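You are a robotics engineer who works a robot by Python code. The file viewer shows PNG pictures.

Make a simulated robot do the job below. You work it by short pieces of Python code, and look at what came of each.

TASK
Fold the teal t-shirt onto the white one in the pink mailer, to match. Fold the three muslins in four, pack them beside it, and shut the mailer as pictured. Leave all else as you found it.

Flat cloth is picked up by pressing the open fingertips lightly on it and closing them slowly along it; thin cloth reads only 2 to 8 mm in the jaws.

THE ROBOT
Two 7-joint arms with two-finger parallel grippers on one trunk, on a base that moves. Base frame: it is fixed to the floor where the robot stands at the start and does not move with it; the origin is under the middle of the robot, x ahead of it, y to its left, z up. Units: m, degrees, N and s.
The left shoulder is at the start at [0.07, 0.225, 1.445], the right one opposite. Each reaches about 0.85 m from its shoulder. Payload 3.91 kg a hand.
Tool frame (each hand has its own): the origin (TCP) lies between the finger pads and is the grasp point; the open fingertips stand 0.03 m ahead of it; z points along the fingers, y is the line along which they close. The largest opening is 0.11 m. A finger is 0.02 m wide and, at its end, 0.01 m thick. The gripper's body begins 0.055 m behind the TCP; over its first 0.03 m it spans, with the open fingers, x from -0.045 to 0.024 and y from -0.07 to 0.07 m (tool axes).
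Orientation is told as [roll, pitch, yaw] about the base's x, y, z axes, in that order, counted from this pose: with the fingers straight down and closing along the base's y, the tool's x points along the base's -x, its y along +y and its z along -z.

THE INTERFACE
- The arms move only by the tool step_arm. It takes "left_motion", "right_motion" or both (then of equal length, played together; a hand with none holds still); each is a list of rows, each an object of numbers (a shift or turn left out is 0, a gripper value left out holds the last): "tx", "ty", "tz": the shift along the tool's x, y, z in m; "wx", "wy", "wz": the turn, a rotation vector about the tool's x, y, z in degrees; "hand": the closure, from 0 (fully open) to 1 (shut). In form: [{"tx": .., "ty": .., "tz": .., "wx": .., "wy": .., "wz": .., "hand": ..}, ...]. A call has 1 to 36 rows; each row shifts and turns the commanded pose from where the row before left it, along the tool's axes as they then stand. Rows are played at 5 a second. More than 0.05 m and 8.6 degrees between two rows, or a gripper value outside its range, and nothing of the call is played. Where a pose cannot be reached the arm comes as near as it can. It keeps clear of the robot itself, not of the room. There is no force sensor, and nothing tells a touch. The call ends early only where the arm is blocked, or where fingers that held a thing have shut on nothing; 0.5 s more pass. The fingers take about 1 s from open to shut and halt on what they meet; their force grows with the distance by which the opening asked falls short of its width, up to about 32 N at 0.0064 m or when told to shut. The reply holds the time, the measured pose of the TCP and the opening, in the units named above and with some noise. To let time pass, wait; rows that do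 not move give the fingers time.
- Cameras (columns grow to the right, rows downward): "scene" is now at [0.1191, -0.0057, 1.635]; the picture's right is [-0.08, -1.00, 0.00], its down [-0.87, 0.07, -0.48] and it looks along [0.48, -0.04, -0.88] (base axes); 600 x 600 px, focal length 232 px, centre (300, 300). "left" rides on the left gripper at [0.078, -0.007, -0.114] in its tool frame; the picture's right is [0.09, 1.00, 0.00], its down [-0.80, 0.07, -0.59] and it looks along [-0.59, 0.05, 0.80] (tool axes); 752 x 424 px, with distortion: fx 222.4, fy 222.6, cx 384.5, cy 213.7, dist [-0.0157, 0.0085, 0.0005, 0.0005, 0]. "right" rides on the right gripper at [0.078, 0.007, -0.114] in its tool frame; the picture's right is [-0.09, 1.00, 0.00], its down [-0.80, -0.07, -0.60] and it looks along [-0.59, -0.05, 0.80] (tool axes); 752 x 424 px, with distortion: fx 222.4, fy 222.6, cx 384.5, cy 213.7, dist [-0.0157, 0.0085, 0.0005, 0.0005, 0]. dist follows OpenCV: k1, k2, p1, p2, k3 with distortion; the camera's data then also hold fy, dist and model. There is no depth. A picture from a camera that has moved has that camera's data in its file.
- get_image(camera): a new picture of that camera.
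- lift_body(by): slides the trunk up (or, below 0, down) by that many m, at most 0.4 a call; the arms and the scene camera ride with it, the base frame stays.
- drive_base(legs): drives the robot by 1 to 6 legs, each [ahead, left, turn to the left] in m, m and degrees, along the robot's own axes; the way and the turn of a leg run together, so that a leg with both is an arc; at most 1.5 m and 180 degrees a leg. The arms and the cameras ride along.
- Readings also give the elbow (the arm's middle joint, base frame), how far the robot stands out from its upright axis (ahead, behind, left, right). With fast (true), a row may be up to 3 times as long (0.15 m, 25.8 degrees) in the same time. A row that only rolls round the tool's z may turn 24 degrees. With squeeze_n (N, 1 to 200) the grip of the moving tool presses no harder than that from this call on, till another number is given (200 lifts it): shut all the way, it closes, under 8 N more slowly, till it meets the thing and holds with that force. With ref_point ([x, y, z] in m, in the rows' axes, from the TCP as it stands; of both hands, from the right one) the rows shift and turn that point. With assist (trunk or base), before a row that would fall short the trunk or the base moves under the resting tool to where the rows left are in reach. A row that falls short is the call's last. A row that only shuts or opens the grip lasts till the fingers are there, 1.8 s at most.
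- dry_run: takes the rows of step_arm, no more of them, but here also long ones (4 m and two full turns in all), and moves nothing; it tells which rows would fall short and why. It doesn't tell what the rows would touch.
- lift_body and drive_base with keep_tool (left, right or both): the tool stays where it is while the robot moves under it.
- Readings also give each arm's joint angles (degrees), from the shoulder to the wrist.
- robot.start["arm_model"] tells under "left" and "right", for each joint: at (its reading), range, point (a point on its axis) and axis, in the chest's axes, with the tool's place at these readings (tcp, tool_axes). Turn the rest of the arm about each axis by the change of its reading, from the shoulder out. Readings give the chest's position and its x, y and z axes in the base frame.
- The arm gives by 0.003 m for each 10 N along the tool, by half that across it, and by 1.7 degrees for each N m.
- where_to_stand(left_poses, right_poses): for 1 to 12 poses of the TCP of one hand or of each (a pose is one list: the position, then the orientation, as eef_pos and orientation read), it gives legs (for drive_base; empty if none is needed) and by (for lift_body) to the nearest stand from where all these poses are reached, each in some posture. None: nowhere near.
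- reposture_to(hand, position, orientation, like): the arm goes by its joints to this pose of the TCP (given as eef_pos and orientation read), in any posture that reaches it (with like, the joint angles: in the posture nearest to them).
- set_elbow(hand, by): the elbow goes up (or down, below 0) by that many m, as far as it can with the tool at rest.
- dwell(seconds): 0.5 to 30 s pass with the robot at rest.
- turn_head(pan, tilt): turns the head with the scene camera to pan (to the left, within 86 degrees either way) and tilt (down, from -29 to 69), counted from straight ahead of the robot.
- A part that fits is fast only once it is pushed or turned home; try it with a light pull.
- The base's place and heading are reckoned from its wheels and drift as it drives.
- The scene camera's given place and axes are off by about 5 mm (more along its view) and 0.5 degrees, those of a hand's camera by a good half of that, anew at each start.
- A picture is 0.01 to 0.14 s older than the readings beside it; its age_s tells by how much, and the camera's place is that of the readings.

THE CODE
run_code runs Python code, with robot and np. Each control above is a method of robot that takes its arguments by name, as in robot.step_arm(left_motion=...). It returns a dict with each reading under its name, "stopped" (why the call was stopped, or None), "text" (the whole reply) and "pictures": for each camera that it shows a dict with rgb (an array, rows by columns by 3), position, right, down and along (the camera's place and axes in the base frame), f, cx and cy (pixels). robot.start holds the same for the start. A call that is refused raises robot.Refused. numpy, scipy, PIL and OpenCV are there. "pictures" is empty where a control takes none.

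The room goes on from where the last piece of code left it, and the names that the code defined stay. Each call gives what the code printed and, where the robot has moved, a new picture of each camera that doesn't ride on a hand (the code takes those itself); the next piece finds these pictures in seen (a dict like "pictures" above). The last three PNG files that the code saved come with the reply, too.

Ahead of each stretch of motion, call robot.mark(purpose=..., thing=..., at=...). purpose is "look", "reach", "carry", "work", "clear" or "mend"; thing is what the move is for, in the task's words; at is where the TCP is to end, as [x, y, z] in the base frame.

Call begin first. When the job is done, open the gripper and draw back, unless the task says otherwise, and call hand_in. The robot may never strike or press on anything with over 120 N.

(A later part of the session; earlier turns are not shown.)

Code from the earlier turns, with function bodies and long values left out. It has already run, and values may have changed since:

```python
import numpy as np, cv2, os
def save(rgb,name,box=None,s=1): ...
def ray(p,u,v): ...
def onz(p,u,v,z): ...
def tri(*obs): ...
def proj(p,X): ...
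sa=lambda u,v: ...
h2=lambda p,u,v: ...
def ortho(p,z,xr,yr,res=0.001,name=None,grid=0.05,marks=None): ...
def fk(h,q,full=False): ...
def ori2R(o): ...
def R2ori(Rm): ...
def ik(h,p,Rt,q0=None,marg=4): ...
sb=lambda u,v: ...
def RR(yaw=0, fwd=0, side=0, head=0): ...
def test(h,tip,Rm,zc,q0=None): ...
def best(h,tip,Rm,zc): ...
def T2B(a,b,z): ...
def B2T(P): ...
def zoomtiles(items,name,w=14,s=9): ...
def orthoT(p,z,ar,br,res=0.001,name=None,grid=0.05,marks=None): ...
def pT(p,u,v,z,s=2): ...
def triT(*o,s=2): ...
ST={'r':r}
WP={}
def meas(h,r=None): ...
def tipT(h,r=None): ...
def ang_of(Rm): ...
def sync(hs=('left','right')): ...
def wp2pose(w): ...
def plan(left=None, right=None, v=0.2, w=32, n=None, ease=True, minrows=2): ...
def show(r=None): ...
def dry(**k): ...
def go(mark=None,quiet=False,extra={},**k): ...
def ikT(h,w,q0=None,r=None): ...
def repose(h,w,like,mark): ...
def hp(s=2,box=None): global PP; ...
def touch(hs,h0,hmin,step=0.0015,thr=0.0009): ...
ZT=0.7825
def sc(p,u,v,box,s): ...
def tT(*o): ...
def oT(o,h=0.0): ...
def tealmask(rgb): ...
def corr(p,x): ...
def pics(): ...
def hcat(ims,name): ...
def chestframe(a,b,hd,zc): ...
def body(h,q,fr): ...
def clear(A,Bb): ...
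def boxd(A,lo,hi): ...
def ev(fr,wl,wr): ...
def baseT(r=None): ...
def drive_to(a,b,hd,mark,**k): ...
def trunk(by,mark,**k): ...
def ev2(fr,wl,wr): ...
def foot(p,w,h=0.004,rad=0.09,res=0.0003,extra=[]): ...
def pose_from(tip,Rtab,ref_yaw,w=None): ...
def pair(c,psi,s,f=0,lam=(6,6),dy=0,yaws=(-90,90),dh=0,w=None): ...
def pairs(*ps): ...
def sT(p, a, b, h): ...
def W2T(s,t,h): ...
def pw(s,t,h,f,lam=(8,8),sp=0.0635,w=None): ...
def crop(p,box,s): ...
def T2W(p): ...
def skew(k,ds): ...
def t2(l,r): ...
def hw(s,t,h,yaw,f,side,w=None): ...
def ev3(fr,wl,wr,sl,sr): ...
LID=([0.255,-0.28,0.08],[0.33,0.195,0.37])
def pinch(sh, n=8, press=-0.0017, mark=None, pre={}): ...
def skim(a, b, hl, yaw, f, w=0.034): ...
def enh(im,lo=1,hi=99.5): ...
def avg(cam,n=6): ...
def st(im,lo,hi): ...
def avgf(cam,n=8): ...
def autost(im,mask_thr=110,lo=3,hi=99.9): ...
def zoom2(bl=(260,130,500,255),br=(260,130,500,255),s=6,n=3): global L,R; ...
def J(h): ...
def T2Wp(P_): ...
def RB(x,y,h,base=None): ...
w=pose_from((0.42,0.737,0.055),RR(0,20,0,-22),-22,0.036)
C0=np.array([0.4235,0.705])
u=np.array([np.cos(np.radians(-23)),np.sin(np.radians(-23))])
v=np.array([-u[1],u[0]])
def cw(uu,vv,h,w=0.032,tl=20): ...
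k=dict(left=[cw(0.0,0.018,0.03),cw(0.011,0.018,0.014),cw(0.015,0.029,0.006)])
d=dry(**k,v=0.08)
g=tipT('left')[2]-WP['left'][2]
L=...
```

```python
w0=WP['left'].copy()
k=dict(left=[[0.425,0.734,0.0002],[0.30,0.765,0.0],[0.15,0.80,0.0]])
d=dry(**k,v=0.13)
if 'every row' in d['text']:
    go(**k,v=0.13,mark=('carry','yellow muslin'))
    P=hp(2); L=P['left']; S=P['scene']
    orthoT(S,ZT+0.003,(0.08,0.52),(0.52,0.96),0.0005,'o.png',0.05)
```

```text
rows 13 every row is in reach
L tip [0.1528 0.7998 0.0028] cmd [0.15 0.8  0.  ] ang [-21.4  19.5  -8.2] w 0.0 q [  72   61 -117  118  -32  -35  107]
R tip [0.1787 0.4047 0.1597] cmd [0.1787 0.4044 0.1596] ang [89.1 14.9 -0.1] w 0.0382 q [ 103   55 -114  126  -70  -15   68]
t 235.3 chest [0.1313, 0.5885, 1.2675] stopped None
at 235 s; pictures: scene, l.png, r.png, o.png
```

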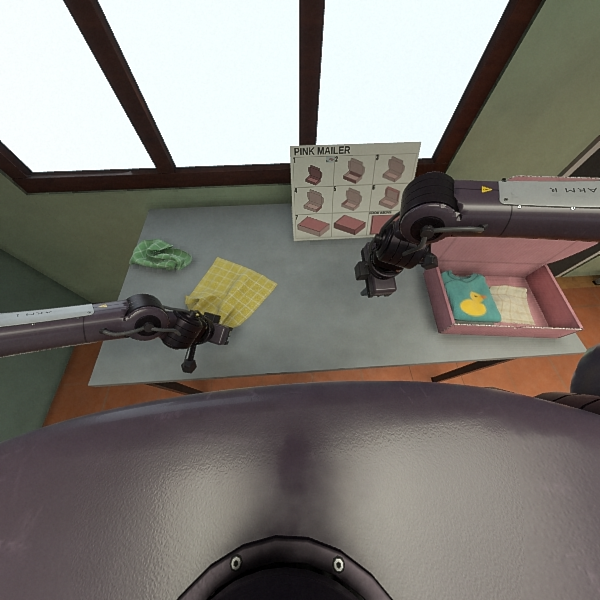

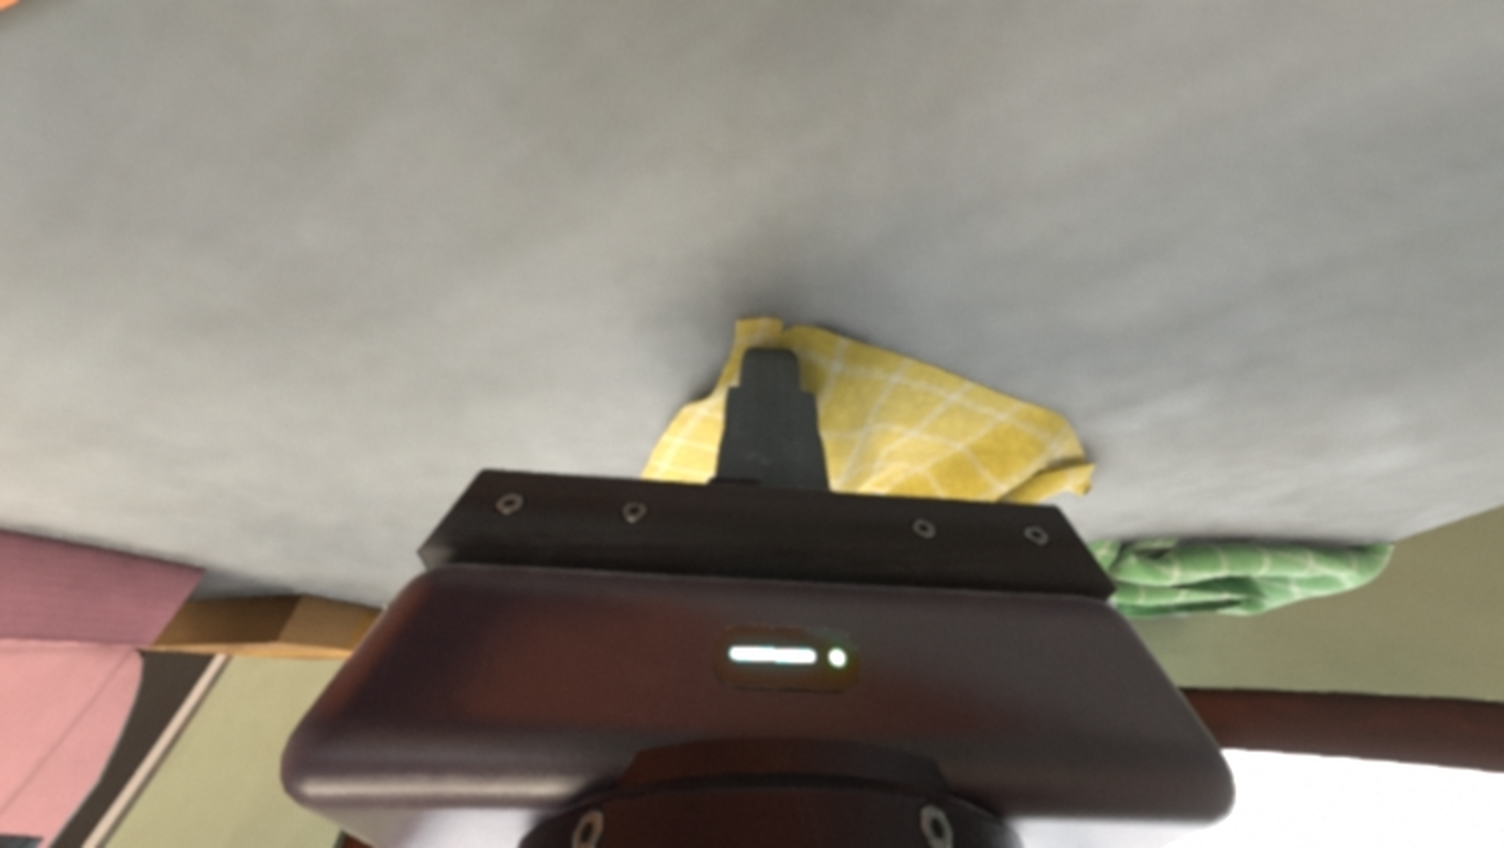

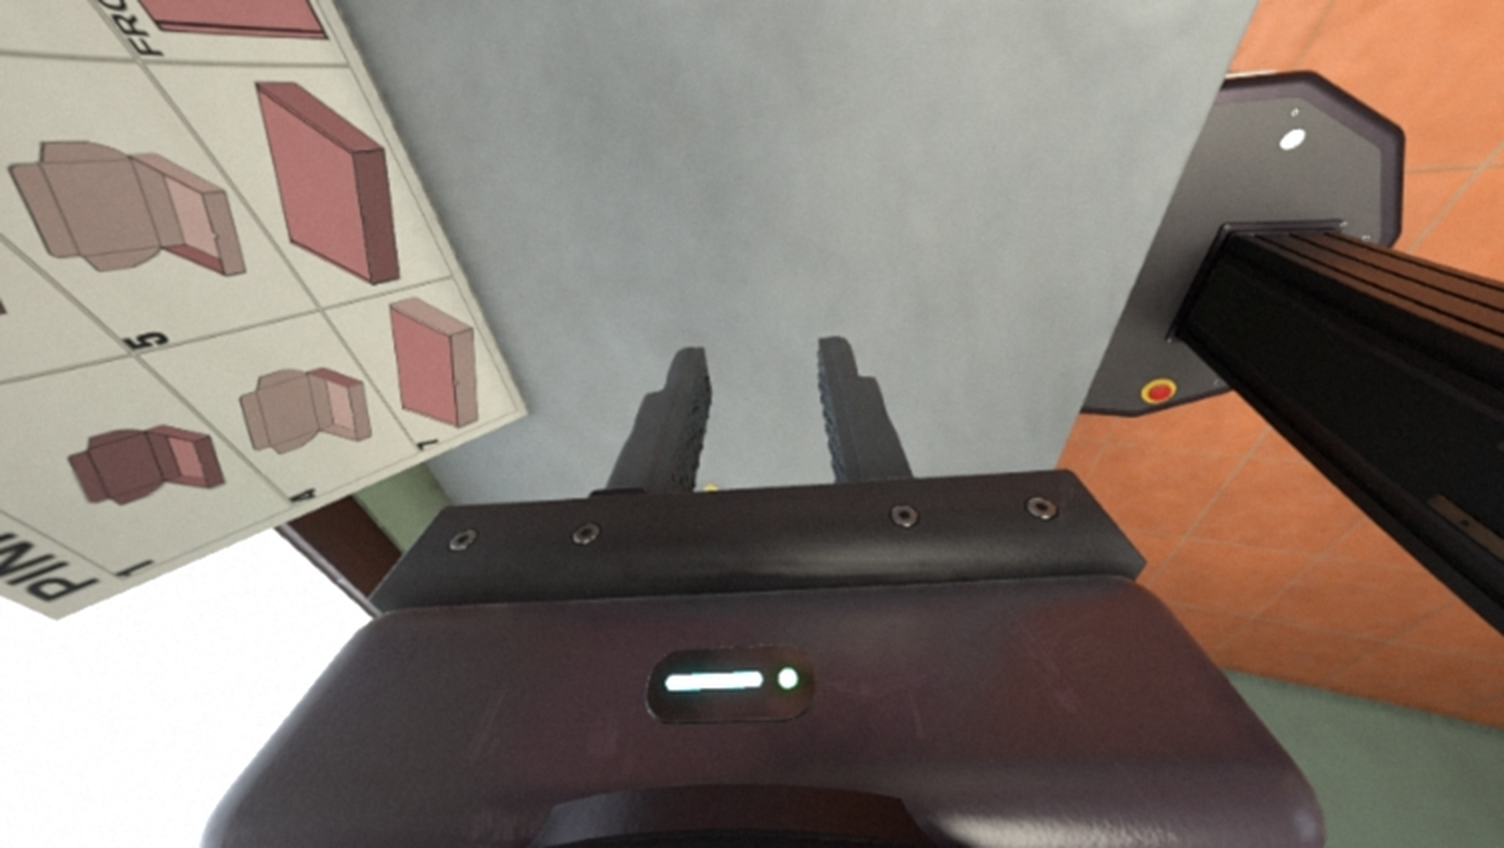

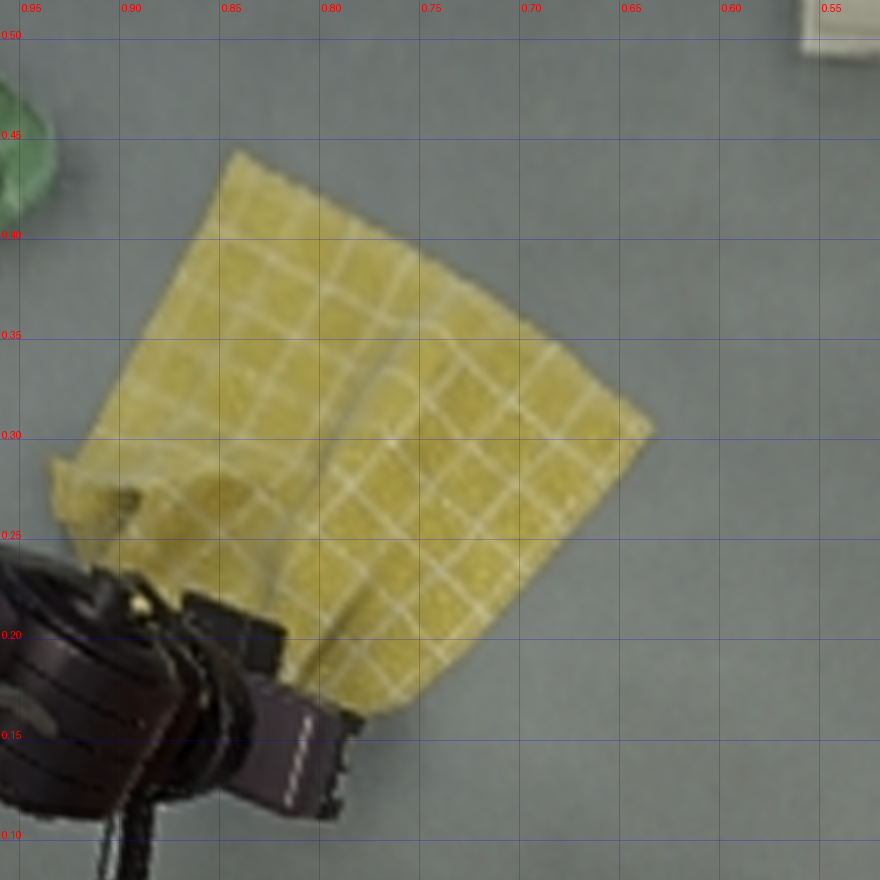

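```python
sync()
wl,wr=pair((0.270,0.805,0.04),57,0.098,0,(4,4),w=0.042)
print(np.round(wl,3),np.round(wr,3))
k=dict(left=[[0.152,0.803,0.02,None,None,None,0.012],[0.20,0.85,0.075,-65,10,-7,0.042],wl],
       right=[[0.18,0.44,0.155],[0.195,0.60,0.10,72,7,2,0.042],wr])
d=dry(**k,v=0.22,w=42)
o=plan(**k,v=0.22,w=42); sl,sr=J('left'),J('right'); mn=1
for a_,b_ in zip(o['left'][1],o['right'][1]):
    e=ev3(ST['r'],a_,b_,sl,sr); sl,sr=e[3],e[4]; mn=min(mn,e[2])
print(mn,e)
if 'every row' in d['text']:
    go(**k,v=0.22,w=42,mark=('reach','yellow muslin'))
    P=hp(2); L=P['left']; R=P['right']
```

```text
[ 3.23000e-01  8.87000e-01  4.00000e-02 -1.23064e+02 -2.18100e+00
 -3.35400e+00  4.20000e-02] [2.1700e-01 7.2300e-01 4.0000e-02 5.6936e+01 2.1810e+00 3.3540e+00
 4.2000e-02]
rows 18 every row is in reach
0.103 (0, 0, 0.103, [90, 34, -124, 65, -58, 18, 4], [79, -10, -107, 61, -68, -3, 104])
L tip [0.3217 0.8891 0.0336] cmd [0.3234 0.8872 0.04  ] ang [-122.9   -3.    -3.1] w 0.0429 q [  90   34 -126   65  -57   18    4]
R tip [0.2173 0.7236 0.0397] cmd [0.2166 0.7228 0.04  ] ang [56.7  2.   3.5] w 0.0413 q [  80  -10 -107   62  -68   -3  105]
t 239.7 chest [0.1334, 0.5902, 1.2674] stopped None
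at 240 s; pictures: scene, l.png, r.png
```

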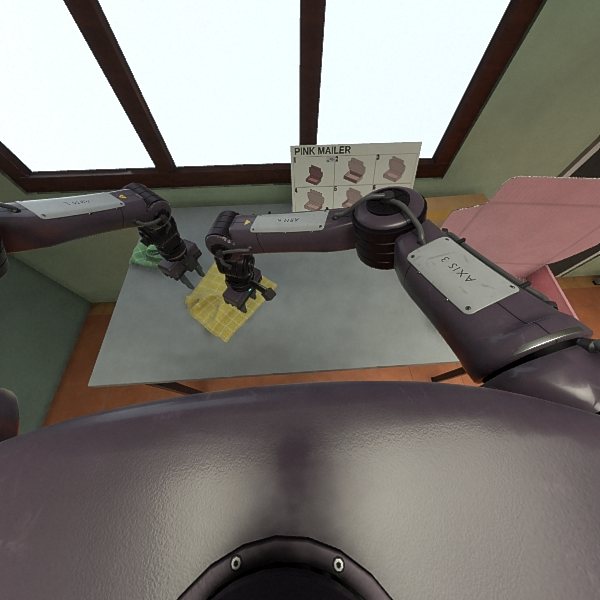

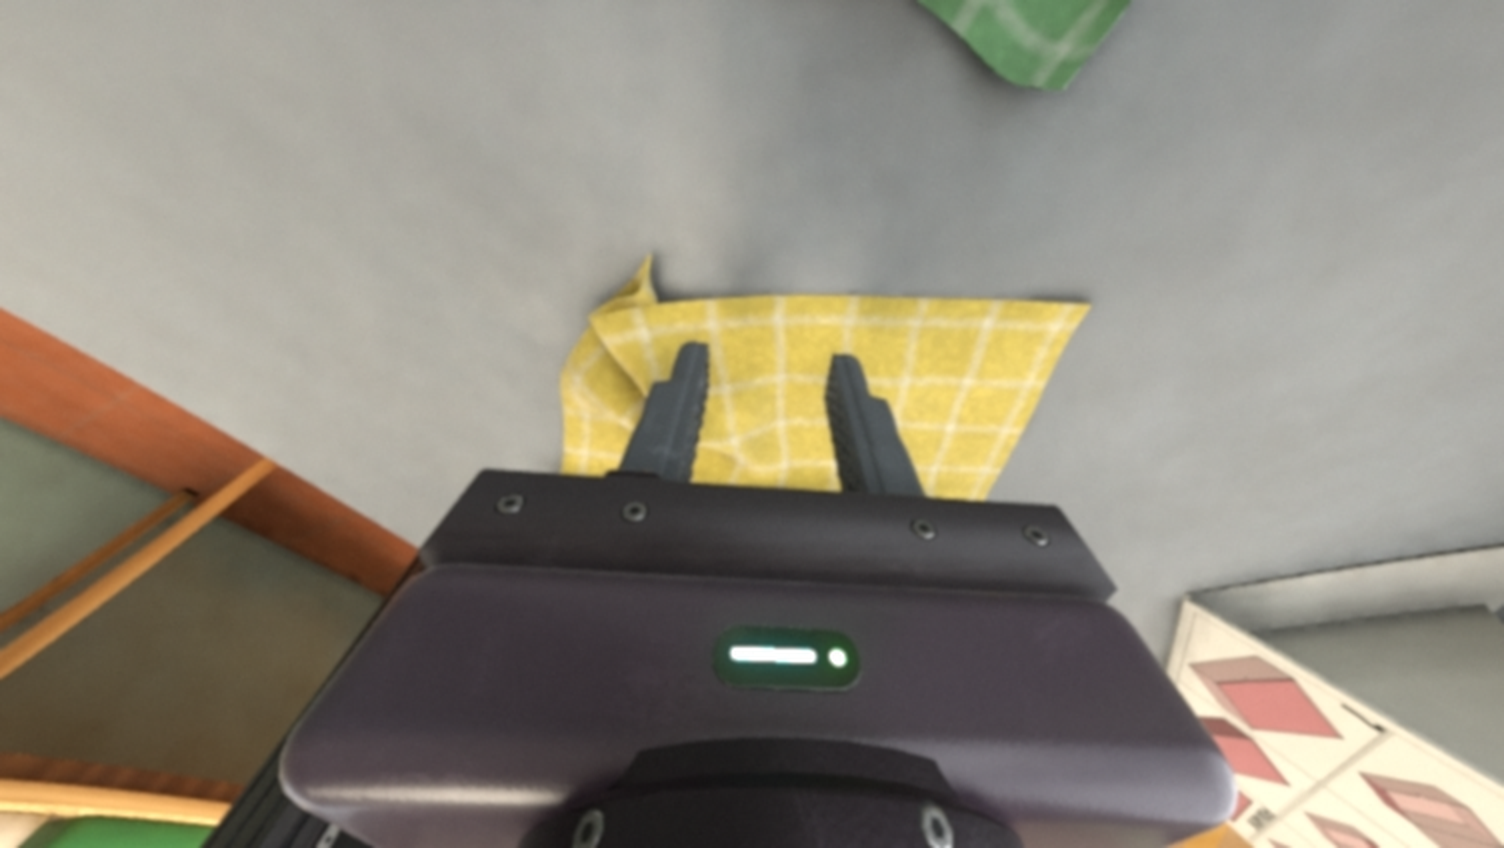

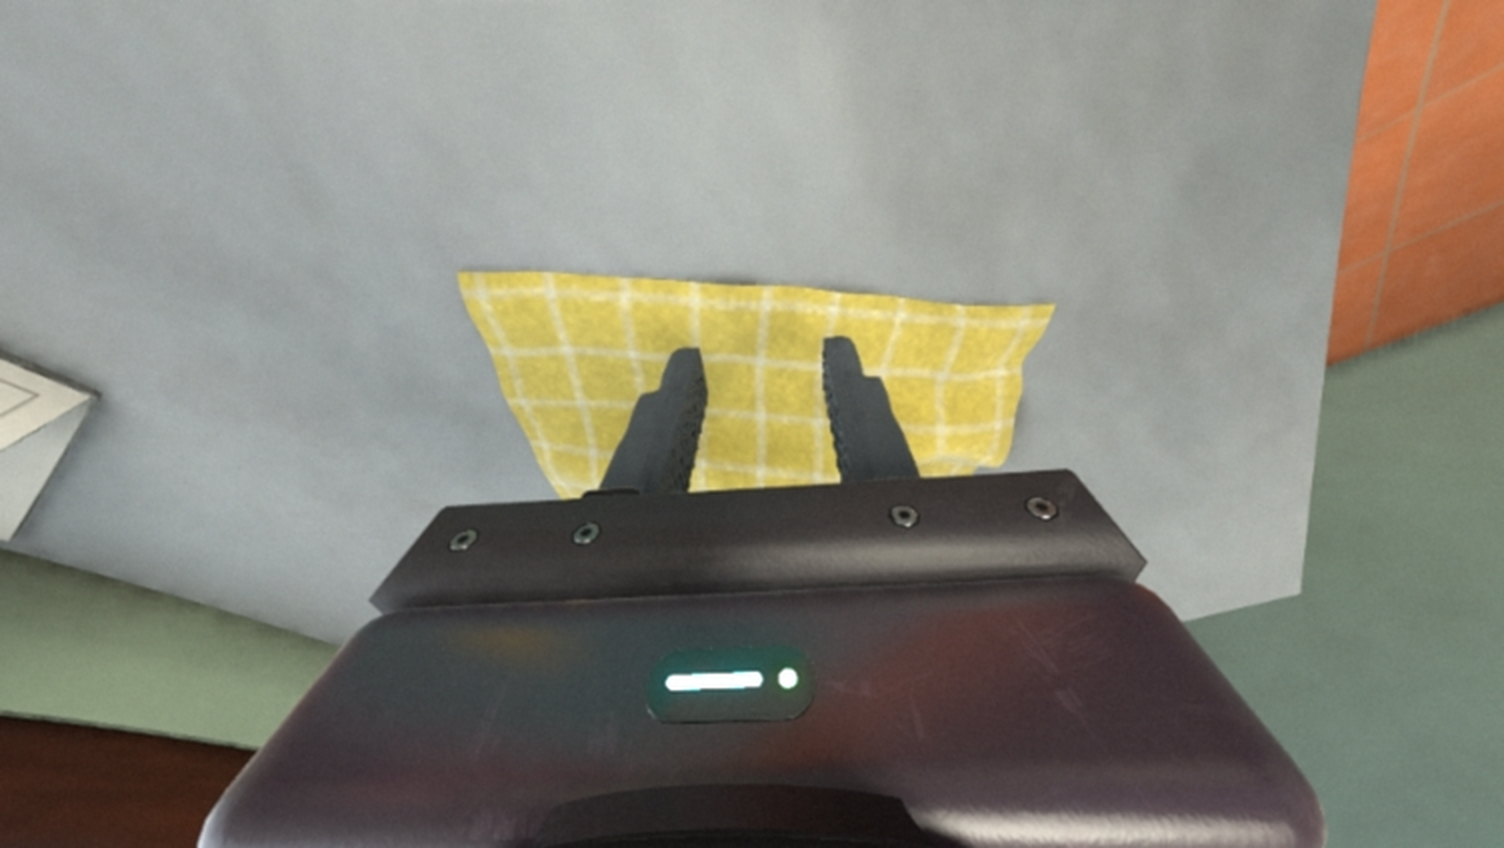

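```python
sync()
eR=oT(h2(R,767,286),0.001)[:2]; iR=oT(h2(R,762,358),0.001)[:2]; eL=oT(h2(L,780,295),0.001)[:2]; iL=oT(h2(L,783,378),0.002)[:2]
dR=(iR-eR)/np.linalg.norm(iR-eR); dL=(iL-eL)/np.linalg.norm(iL-eL)
aR=np.degrees(np.arctan2(dR[1],dR[0])); aL=np.degrees(np.arctan2(dL[1],dL[0]))
print(eR,aR,eL,aL,np.linalg.norm(eL-eR))
print('sizes',np.linalg.norm(oT(h2(R,457,271),0)-oT(h2(R,1056,305),0)),np.linalg.norm(oT(h2(L,1091,305),0)[:2]-eL))
gR=eR+0.015*dR; gL=eL+0.015*dL
def gw(p,h,yaw,w=None,tl=0): return pose_from((p[0],p[1],h),RR(0,tl,0,yaw),yaw,w)
k=dict(left=[gw(gL,0.012,aL,0.042,2),gw(gL,-0.0028,aL,0.042,2)],right=[gw(gR,0.012,aR,0.042,2),gw(gR,-0.0028,aR,0.042,2)])
d=dry(**k,v=0.07)
if 'every row' in d['text']:
    go(**k,v=0.07,mark=('reach','yellow muslin'))
    print('give',{h:round(tipT(h)[2]-WP[h][2],4) for h in ('left','right')})
    zoom2((230,110,540,255),(230,110,540,255),4,2)
```

```text
[0.2087 0.7125] 47.95077910900633 [0.3304 0.8989] -114.81561082840068 0.22261143277019715
sizes 0.24943624435915485 0.12661816615320254
rows 5 every row is in reach
L tip [ 3.241e-01  8.853e-01 -7.000e-04] cmd [ 0.3241  0.8853 -0.0028] ang [-114.9   -0.6   -1.8] w 0.039 q [  85   32 -124   62  -54   14   12]
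R tip [ 0.2192  0.724  -0.0009] cmd [ 0.2187  0.7236 -0.0028] ang [48.2  1.3  1.3] w 0.0413 q [  74  -15 -109   51  -67   -4  108]
t 241.7 chest [0.1323, 0.5898, 1.2674] stopped None
give {'left': np.float64(0.0021), 'right': np.float64(0.0019)}
at 242 s; pictures: scene, l.png, r.png
```

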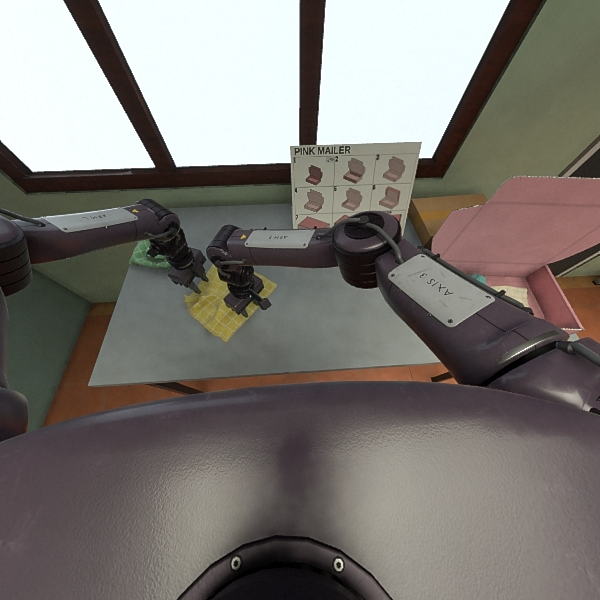

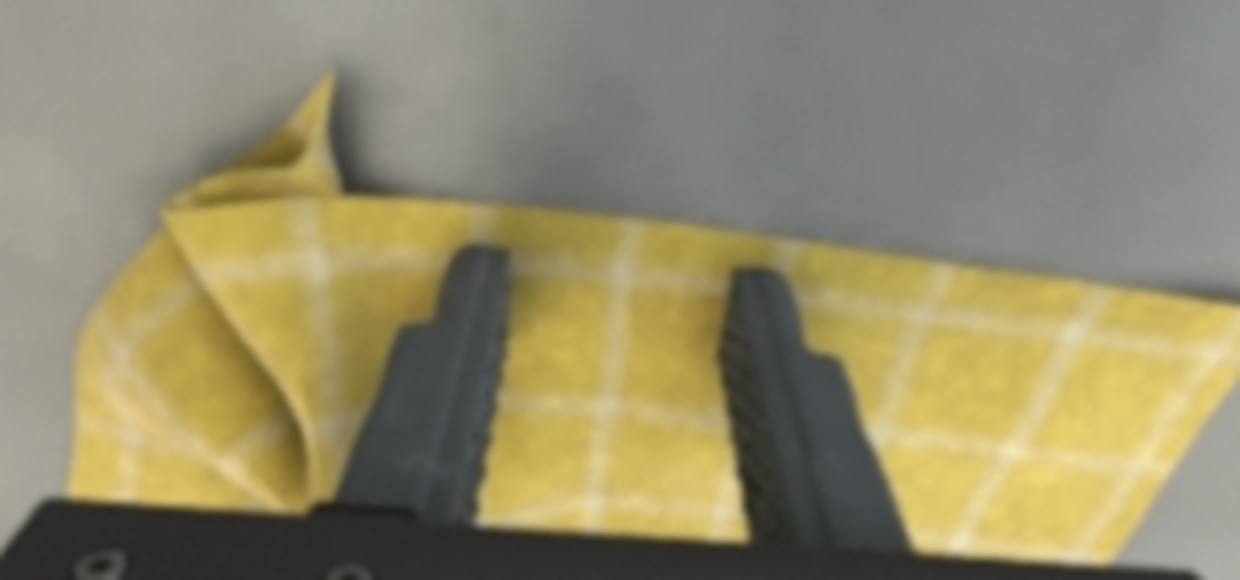

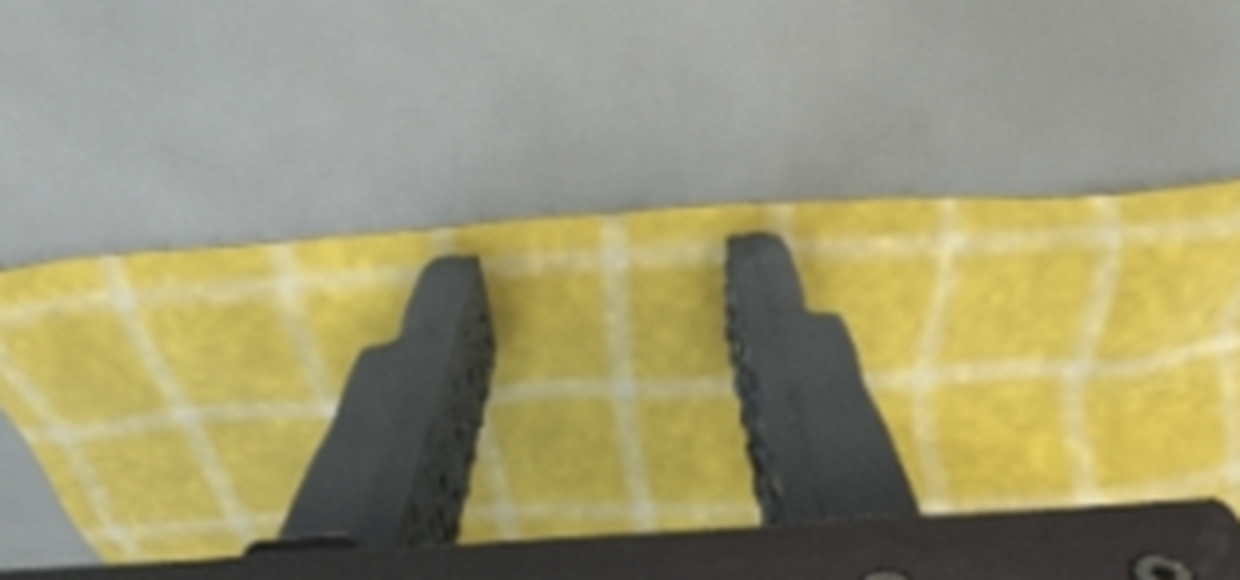

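```python
go(left=[None]*6+[0.0],right=[None]*6+[0.0],n=6,ease=False,mark=('reach','yellow muslin'))
zoom2((230,110,540,255),(230,110,540,255),4,2)
```

```text
L tip [ 3.243e-01  8.854e-01 -7.000e-04] cmd [ 0.3241  0.8853 -0.0028] ang [-114.8   -0.5   -1.9] w 0.002 q [  85   32 -124   63  -54   13   12]
R tip [ 0.2192  0.7245 -0.0009] cmd [ 0.2187  0.7236 -0.0028] ang [47.9  1.5  1.2] w 0.0023 q [  74  -15 -109   51  -67   -4  108]
t 250.4 chest [0.1323, 0.5899, 1.2674] stopped None
at 250 s; pictures: scene, l.png, r.png
```

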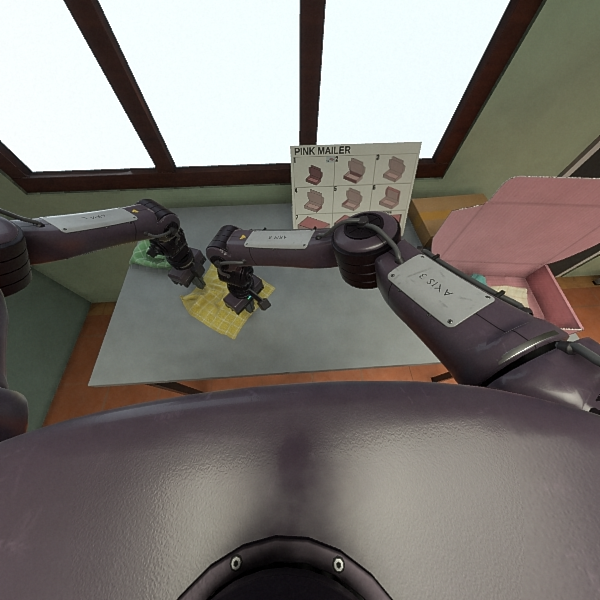

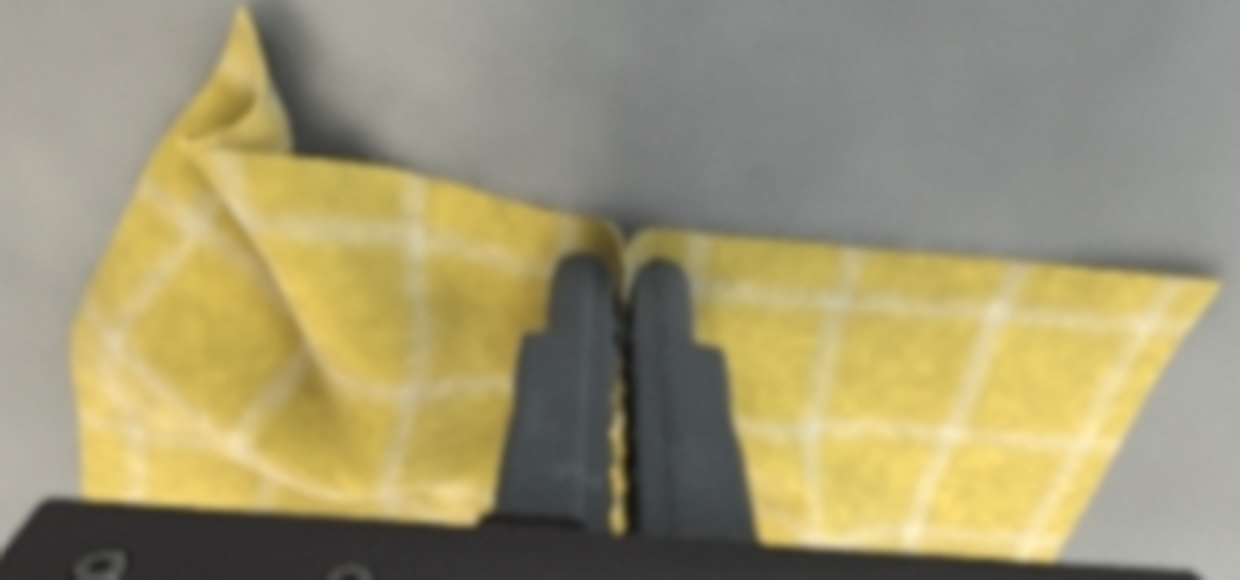

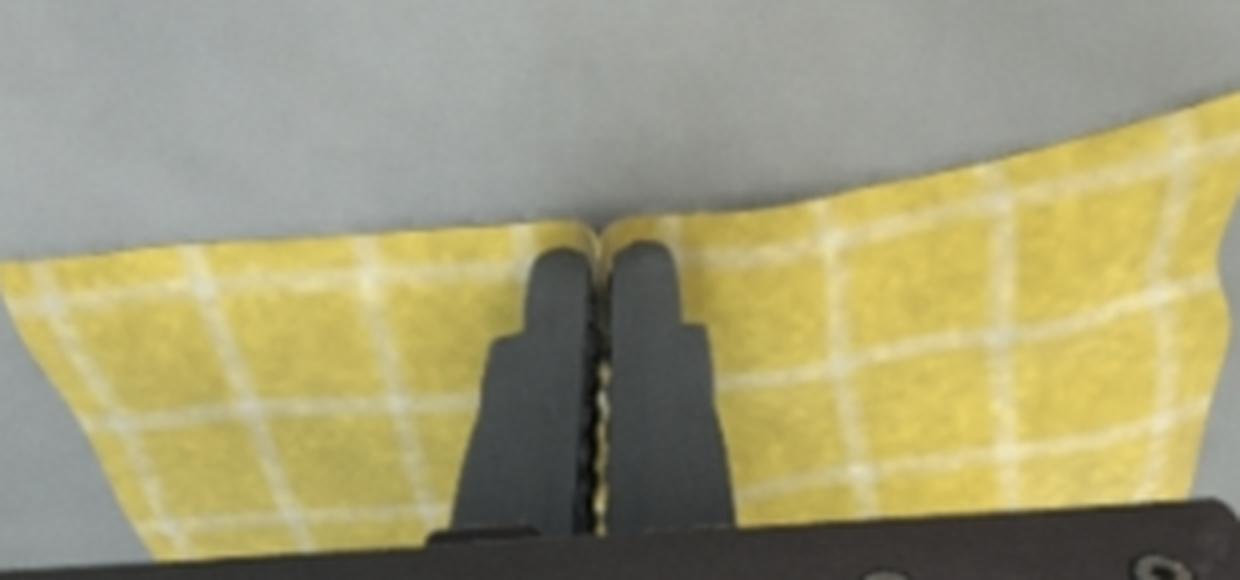

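```python
ps=[pair((0.2715,0.8045,0.05),57,0.101,0,(2,2),yaws=(-85,85)),pair((0.272,0.78,0.135),55,0.108,5,(2,2)),pair((0.258,0.64,0.16),50,0.109,9,(2,2))]
k=pairs(*ps); d=dry(**k,v=0.2,w=38)
if 'every row' in d['text']:
    go(**k,v=0.2,w=38,mark=('work','yellow muslin'))
    P=hp(2); save(P['scene']['rgb'],'s.png',(210,210,350,330),8)
```

```text
rows 9 every row is in reach
L tip [0.3268 0.7223 0.1601] cmd [0.3281 0.7235 0.16  ] ang [-129.9    5.8   -7.4] w 0.002 q [ 101   29 -114   84  -63   10   18]
R tip [0.1882 0.5566 0.1612] cmd [0.1879 0.5565 0.16  ] ang [50.5  8.2 -4.2] w 0.0023 q [ 108   15 -116  109  -69    2  130]
t 253.1 chest [0.1331, 0.5891, 1.2682] stopped None
at 253 s; pictures: scene, l.png, r.png, s.png
```

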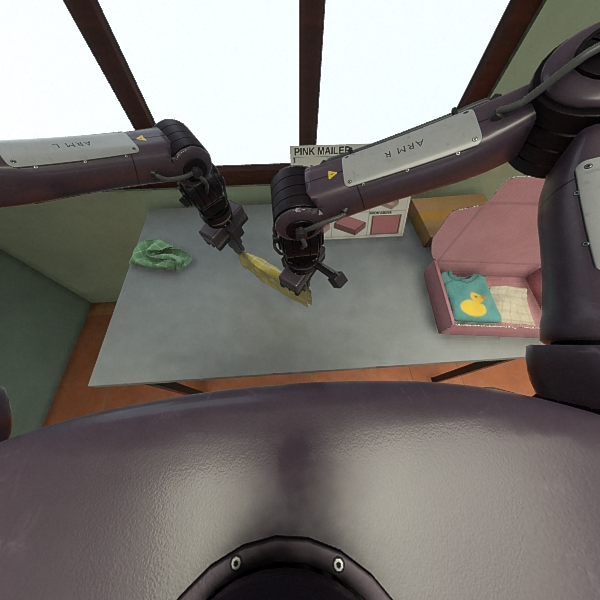

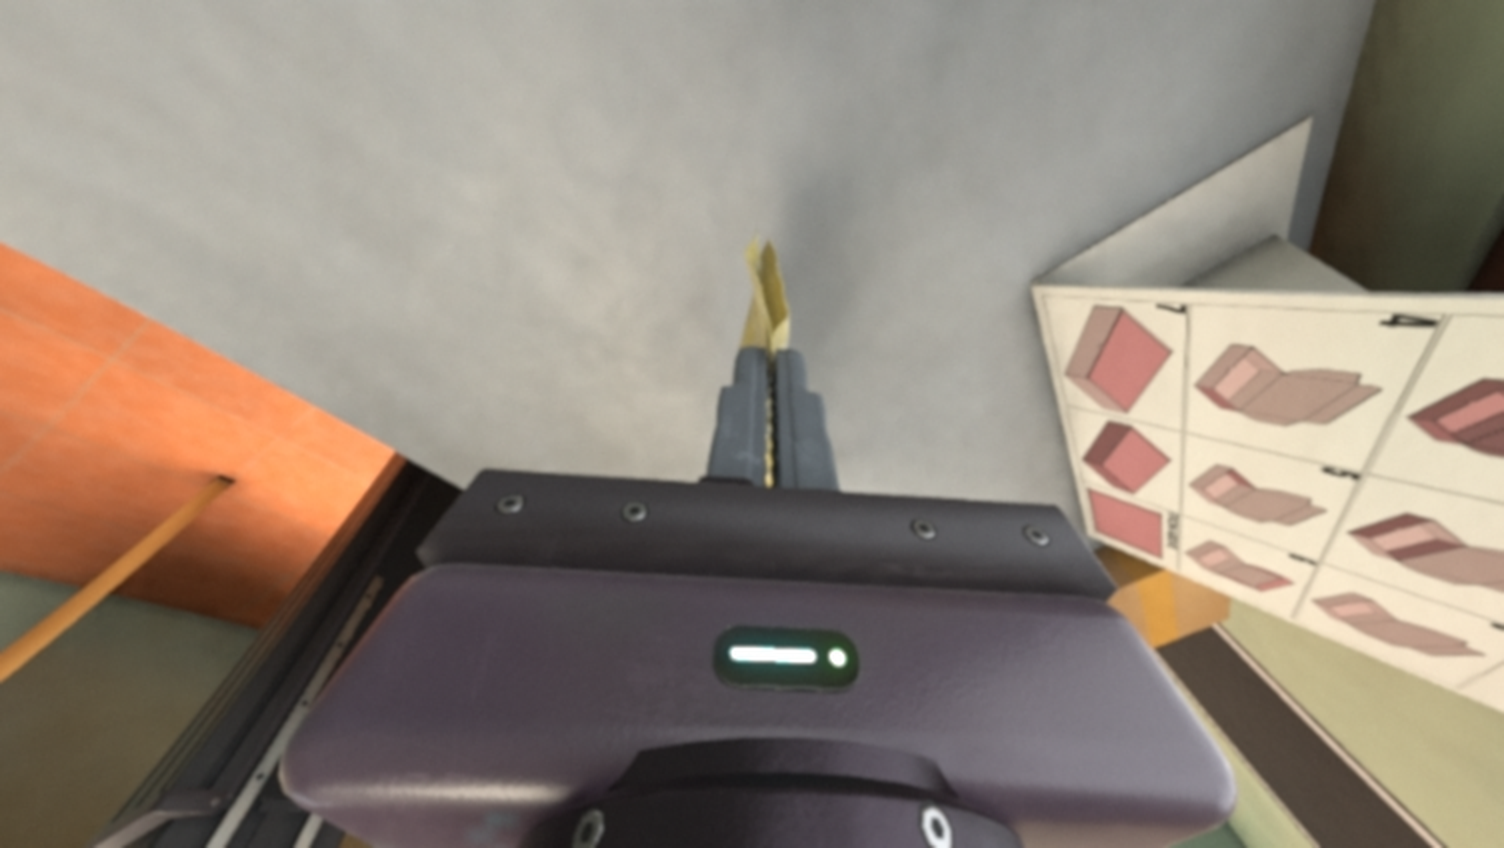

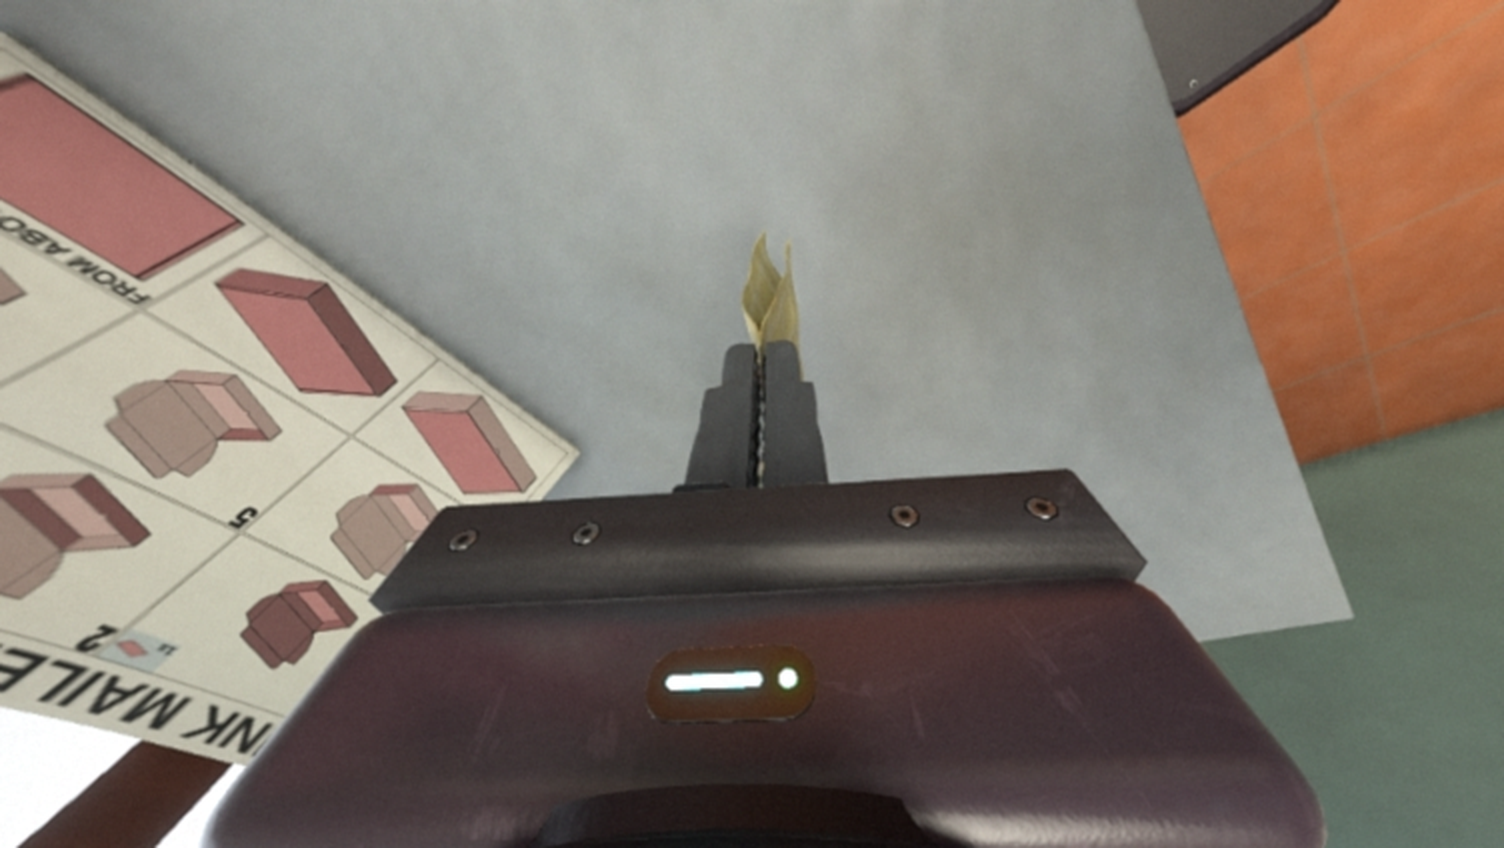

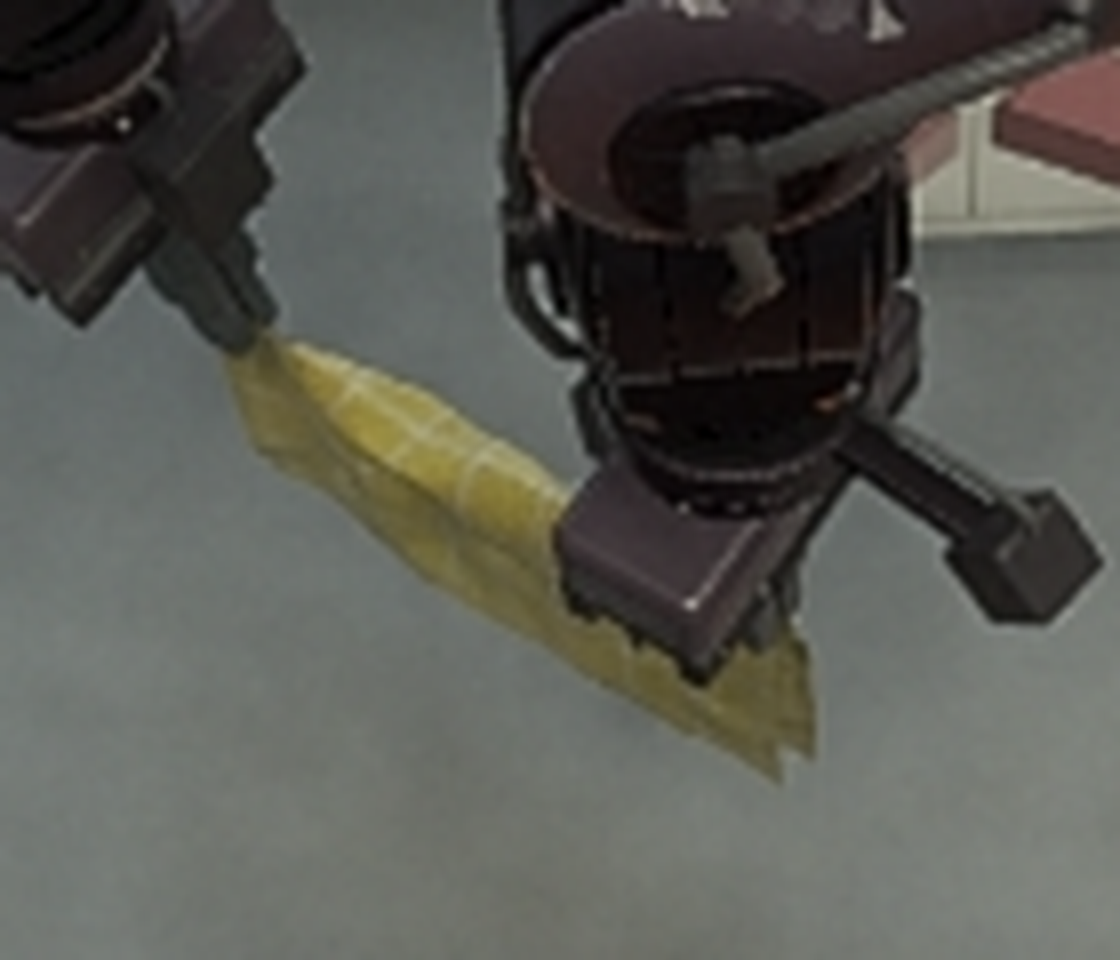

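```python
dv=np.array([np.cos(np.radians(140)),np.sin(np.radians(140)),0]); c0=np.array([0.258,0.64,0])
prof=[(0.012,0.122,12),(0.048,0.082,15),(0.09,0.038,19),(0.122,0.012,22),(0.136,0.005,23)]
k=pairs(*[pair(c0+dv*s+[0,0,h],50,0.1095,f,(2,2)) for s,h,f in prof]); d=dry(**k,v=0.14)
if 'every row' in d['text']:
    go(**k,v=0.14,mark=('work','yellow muslin'))
    P=hp(2)
```

```text
rows 9 every row is in reach
L tip [0.2235 0.811  0.005 ] cmd [0.2242 0.8113 0.005 ] ang [-128.3   16.5  -16. ] w 0.002 q [  82   58 -122  105  -29  -13   -1]
R tip [0.0839 0.6439 0.0057] cmd [0.0834 0.6435 0.005 ] ang [ 52.7  19.4 -13.2] w 0.0023 q [  82  -19 -126   92  -78  -22  154]
t 256.6 chest [0.1319, 0.5906, 1.2674] stopped None
at 257 s; pictures: scene, l.png, r.png
```

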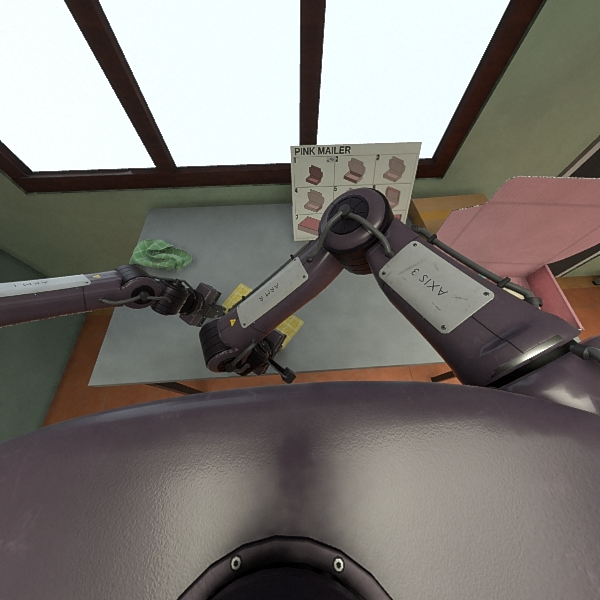

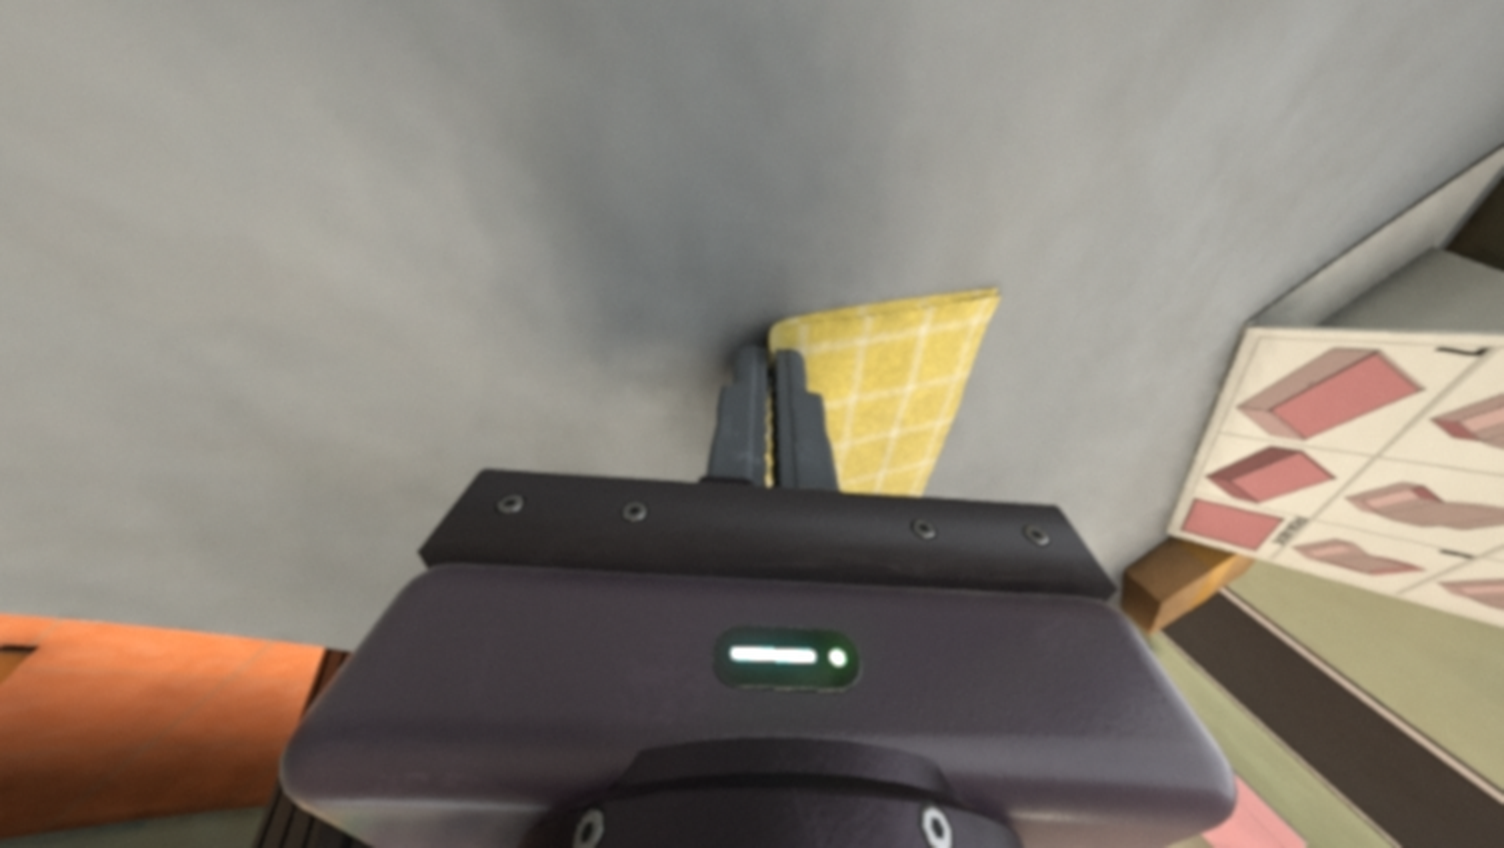

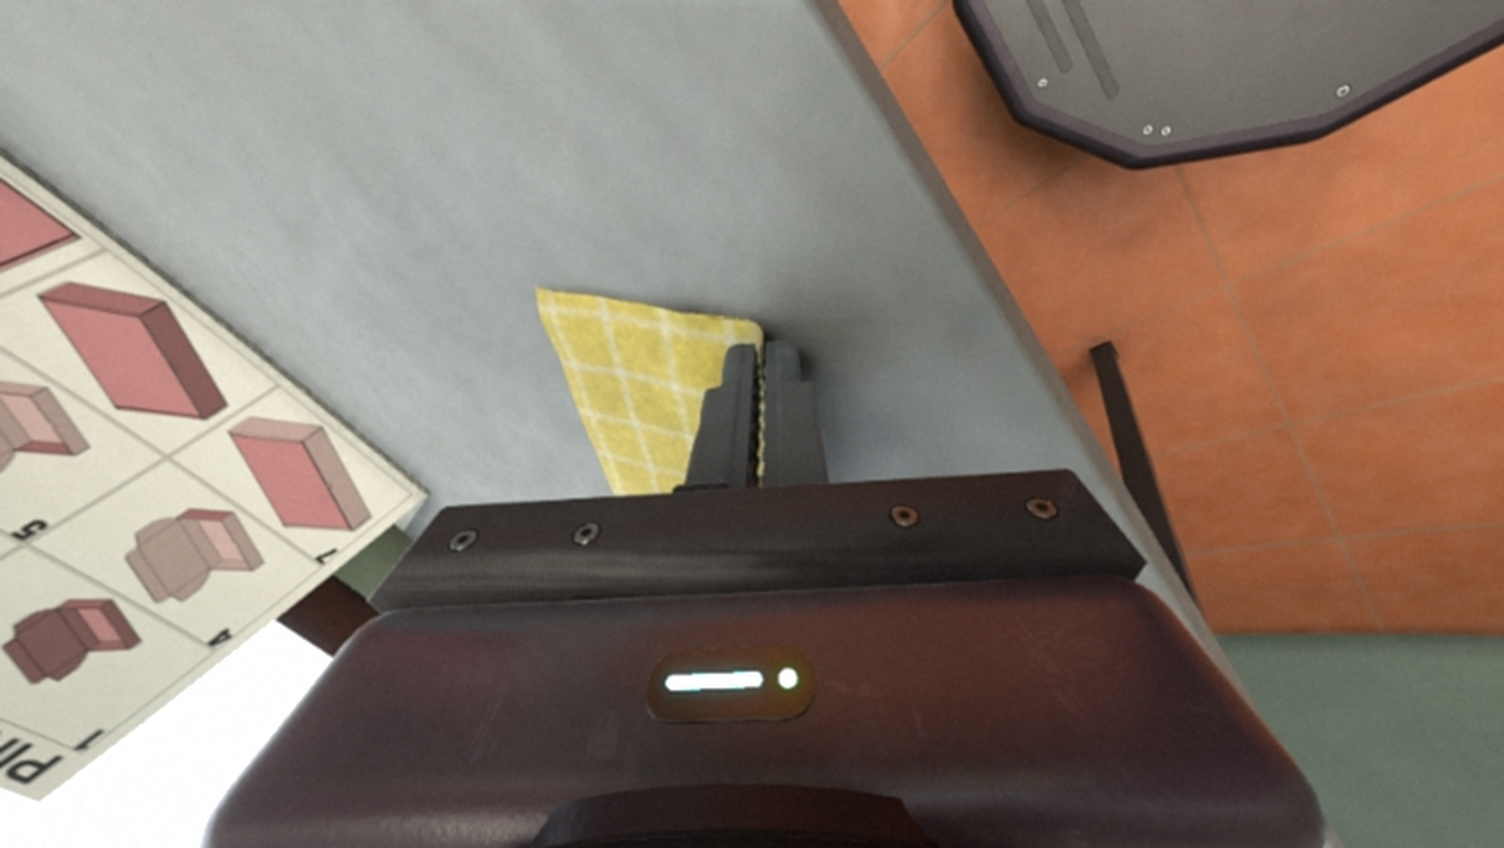

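```python
go(**pairs(pair(c0+dv*0.146+[0,0,0.010],50,0.1095,22,(2,2),w=0.026)),n=2,mark=('clear','yellow muslin'),quiet=True)
ps=[pair(c0+dv*0.152+[0,0,0.04],57,0.105,17,(3,3),w=0.036),pair(c0+dv*0.12+[0,0,0.06],100,0.075,7,(7,6),w=0.04),pair(c0+dv*0.089+[0,0,0.035],140,0.047,0,(11,8),w=0.04)]
k=pairs(*ps); d=dry(**k,v=0.2,w=42)
def chk(k,**kw):
    o=plan(**k,**kw); sl,sr=J('left'),J('right'); mn=1; ml=1
    for a_,b_ in zip(o['left'][1],o['right'][1]):
        e=ev3(ST['r'],a_,b_,sl,sr); sl,sr=e[3],e[4]; mn=min(mn,e[2])
        ml=min(ml,boxd(body('right',np.array(sr,float),ST['r']),*LID),boxd(body('left',np.array(sl,float),ST['r']),*LID))
    print('min clear',mn,'lid',round(float(ml),3),e); return mn
if chk(k,v=0.2,w=42)>0.02 and 'every row' in d['text']:
    go(**k,v=0.2,w=42,mark=('reach','yellow muslin'))
    P=hp(2)
```

```text
rows 13 every row is in reach
min clear 0.046 lid 0.213 (0, 0, 0.046, [77, 44, -108, 113, -58, -24, 115], [97, -11, -138, 71, -39, 28, 38])
L tip [0.1534 0.7272 0.0344] cmd [0.1538 0.7274 0.035 ] ang [-39.4   8.7  -6.7] w 0.041 q [  76   44 -107  114  -59  -25  116]
R tip [0.2266 0.6676 0.0359] cmd [0.2258 0.667  0.035 ] ang [140.4  -6.2   4.9] w 0.0382 q [  92   -7 -127   68  -51   22   28]
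t 260.8 chest [0.1329, 0.5898, 1.2664] stopped None
at 261 s; pictures: scene, l.png, r.png
```

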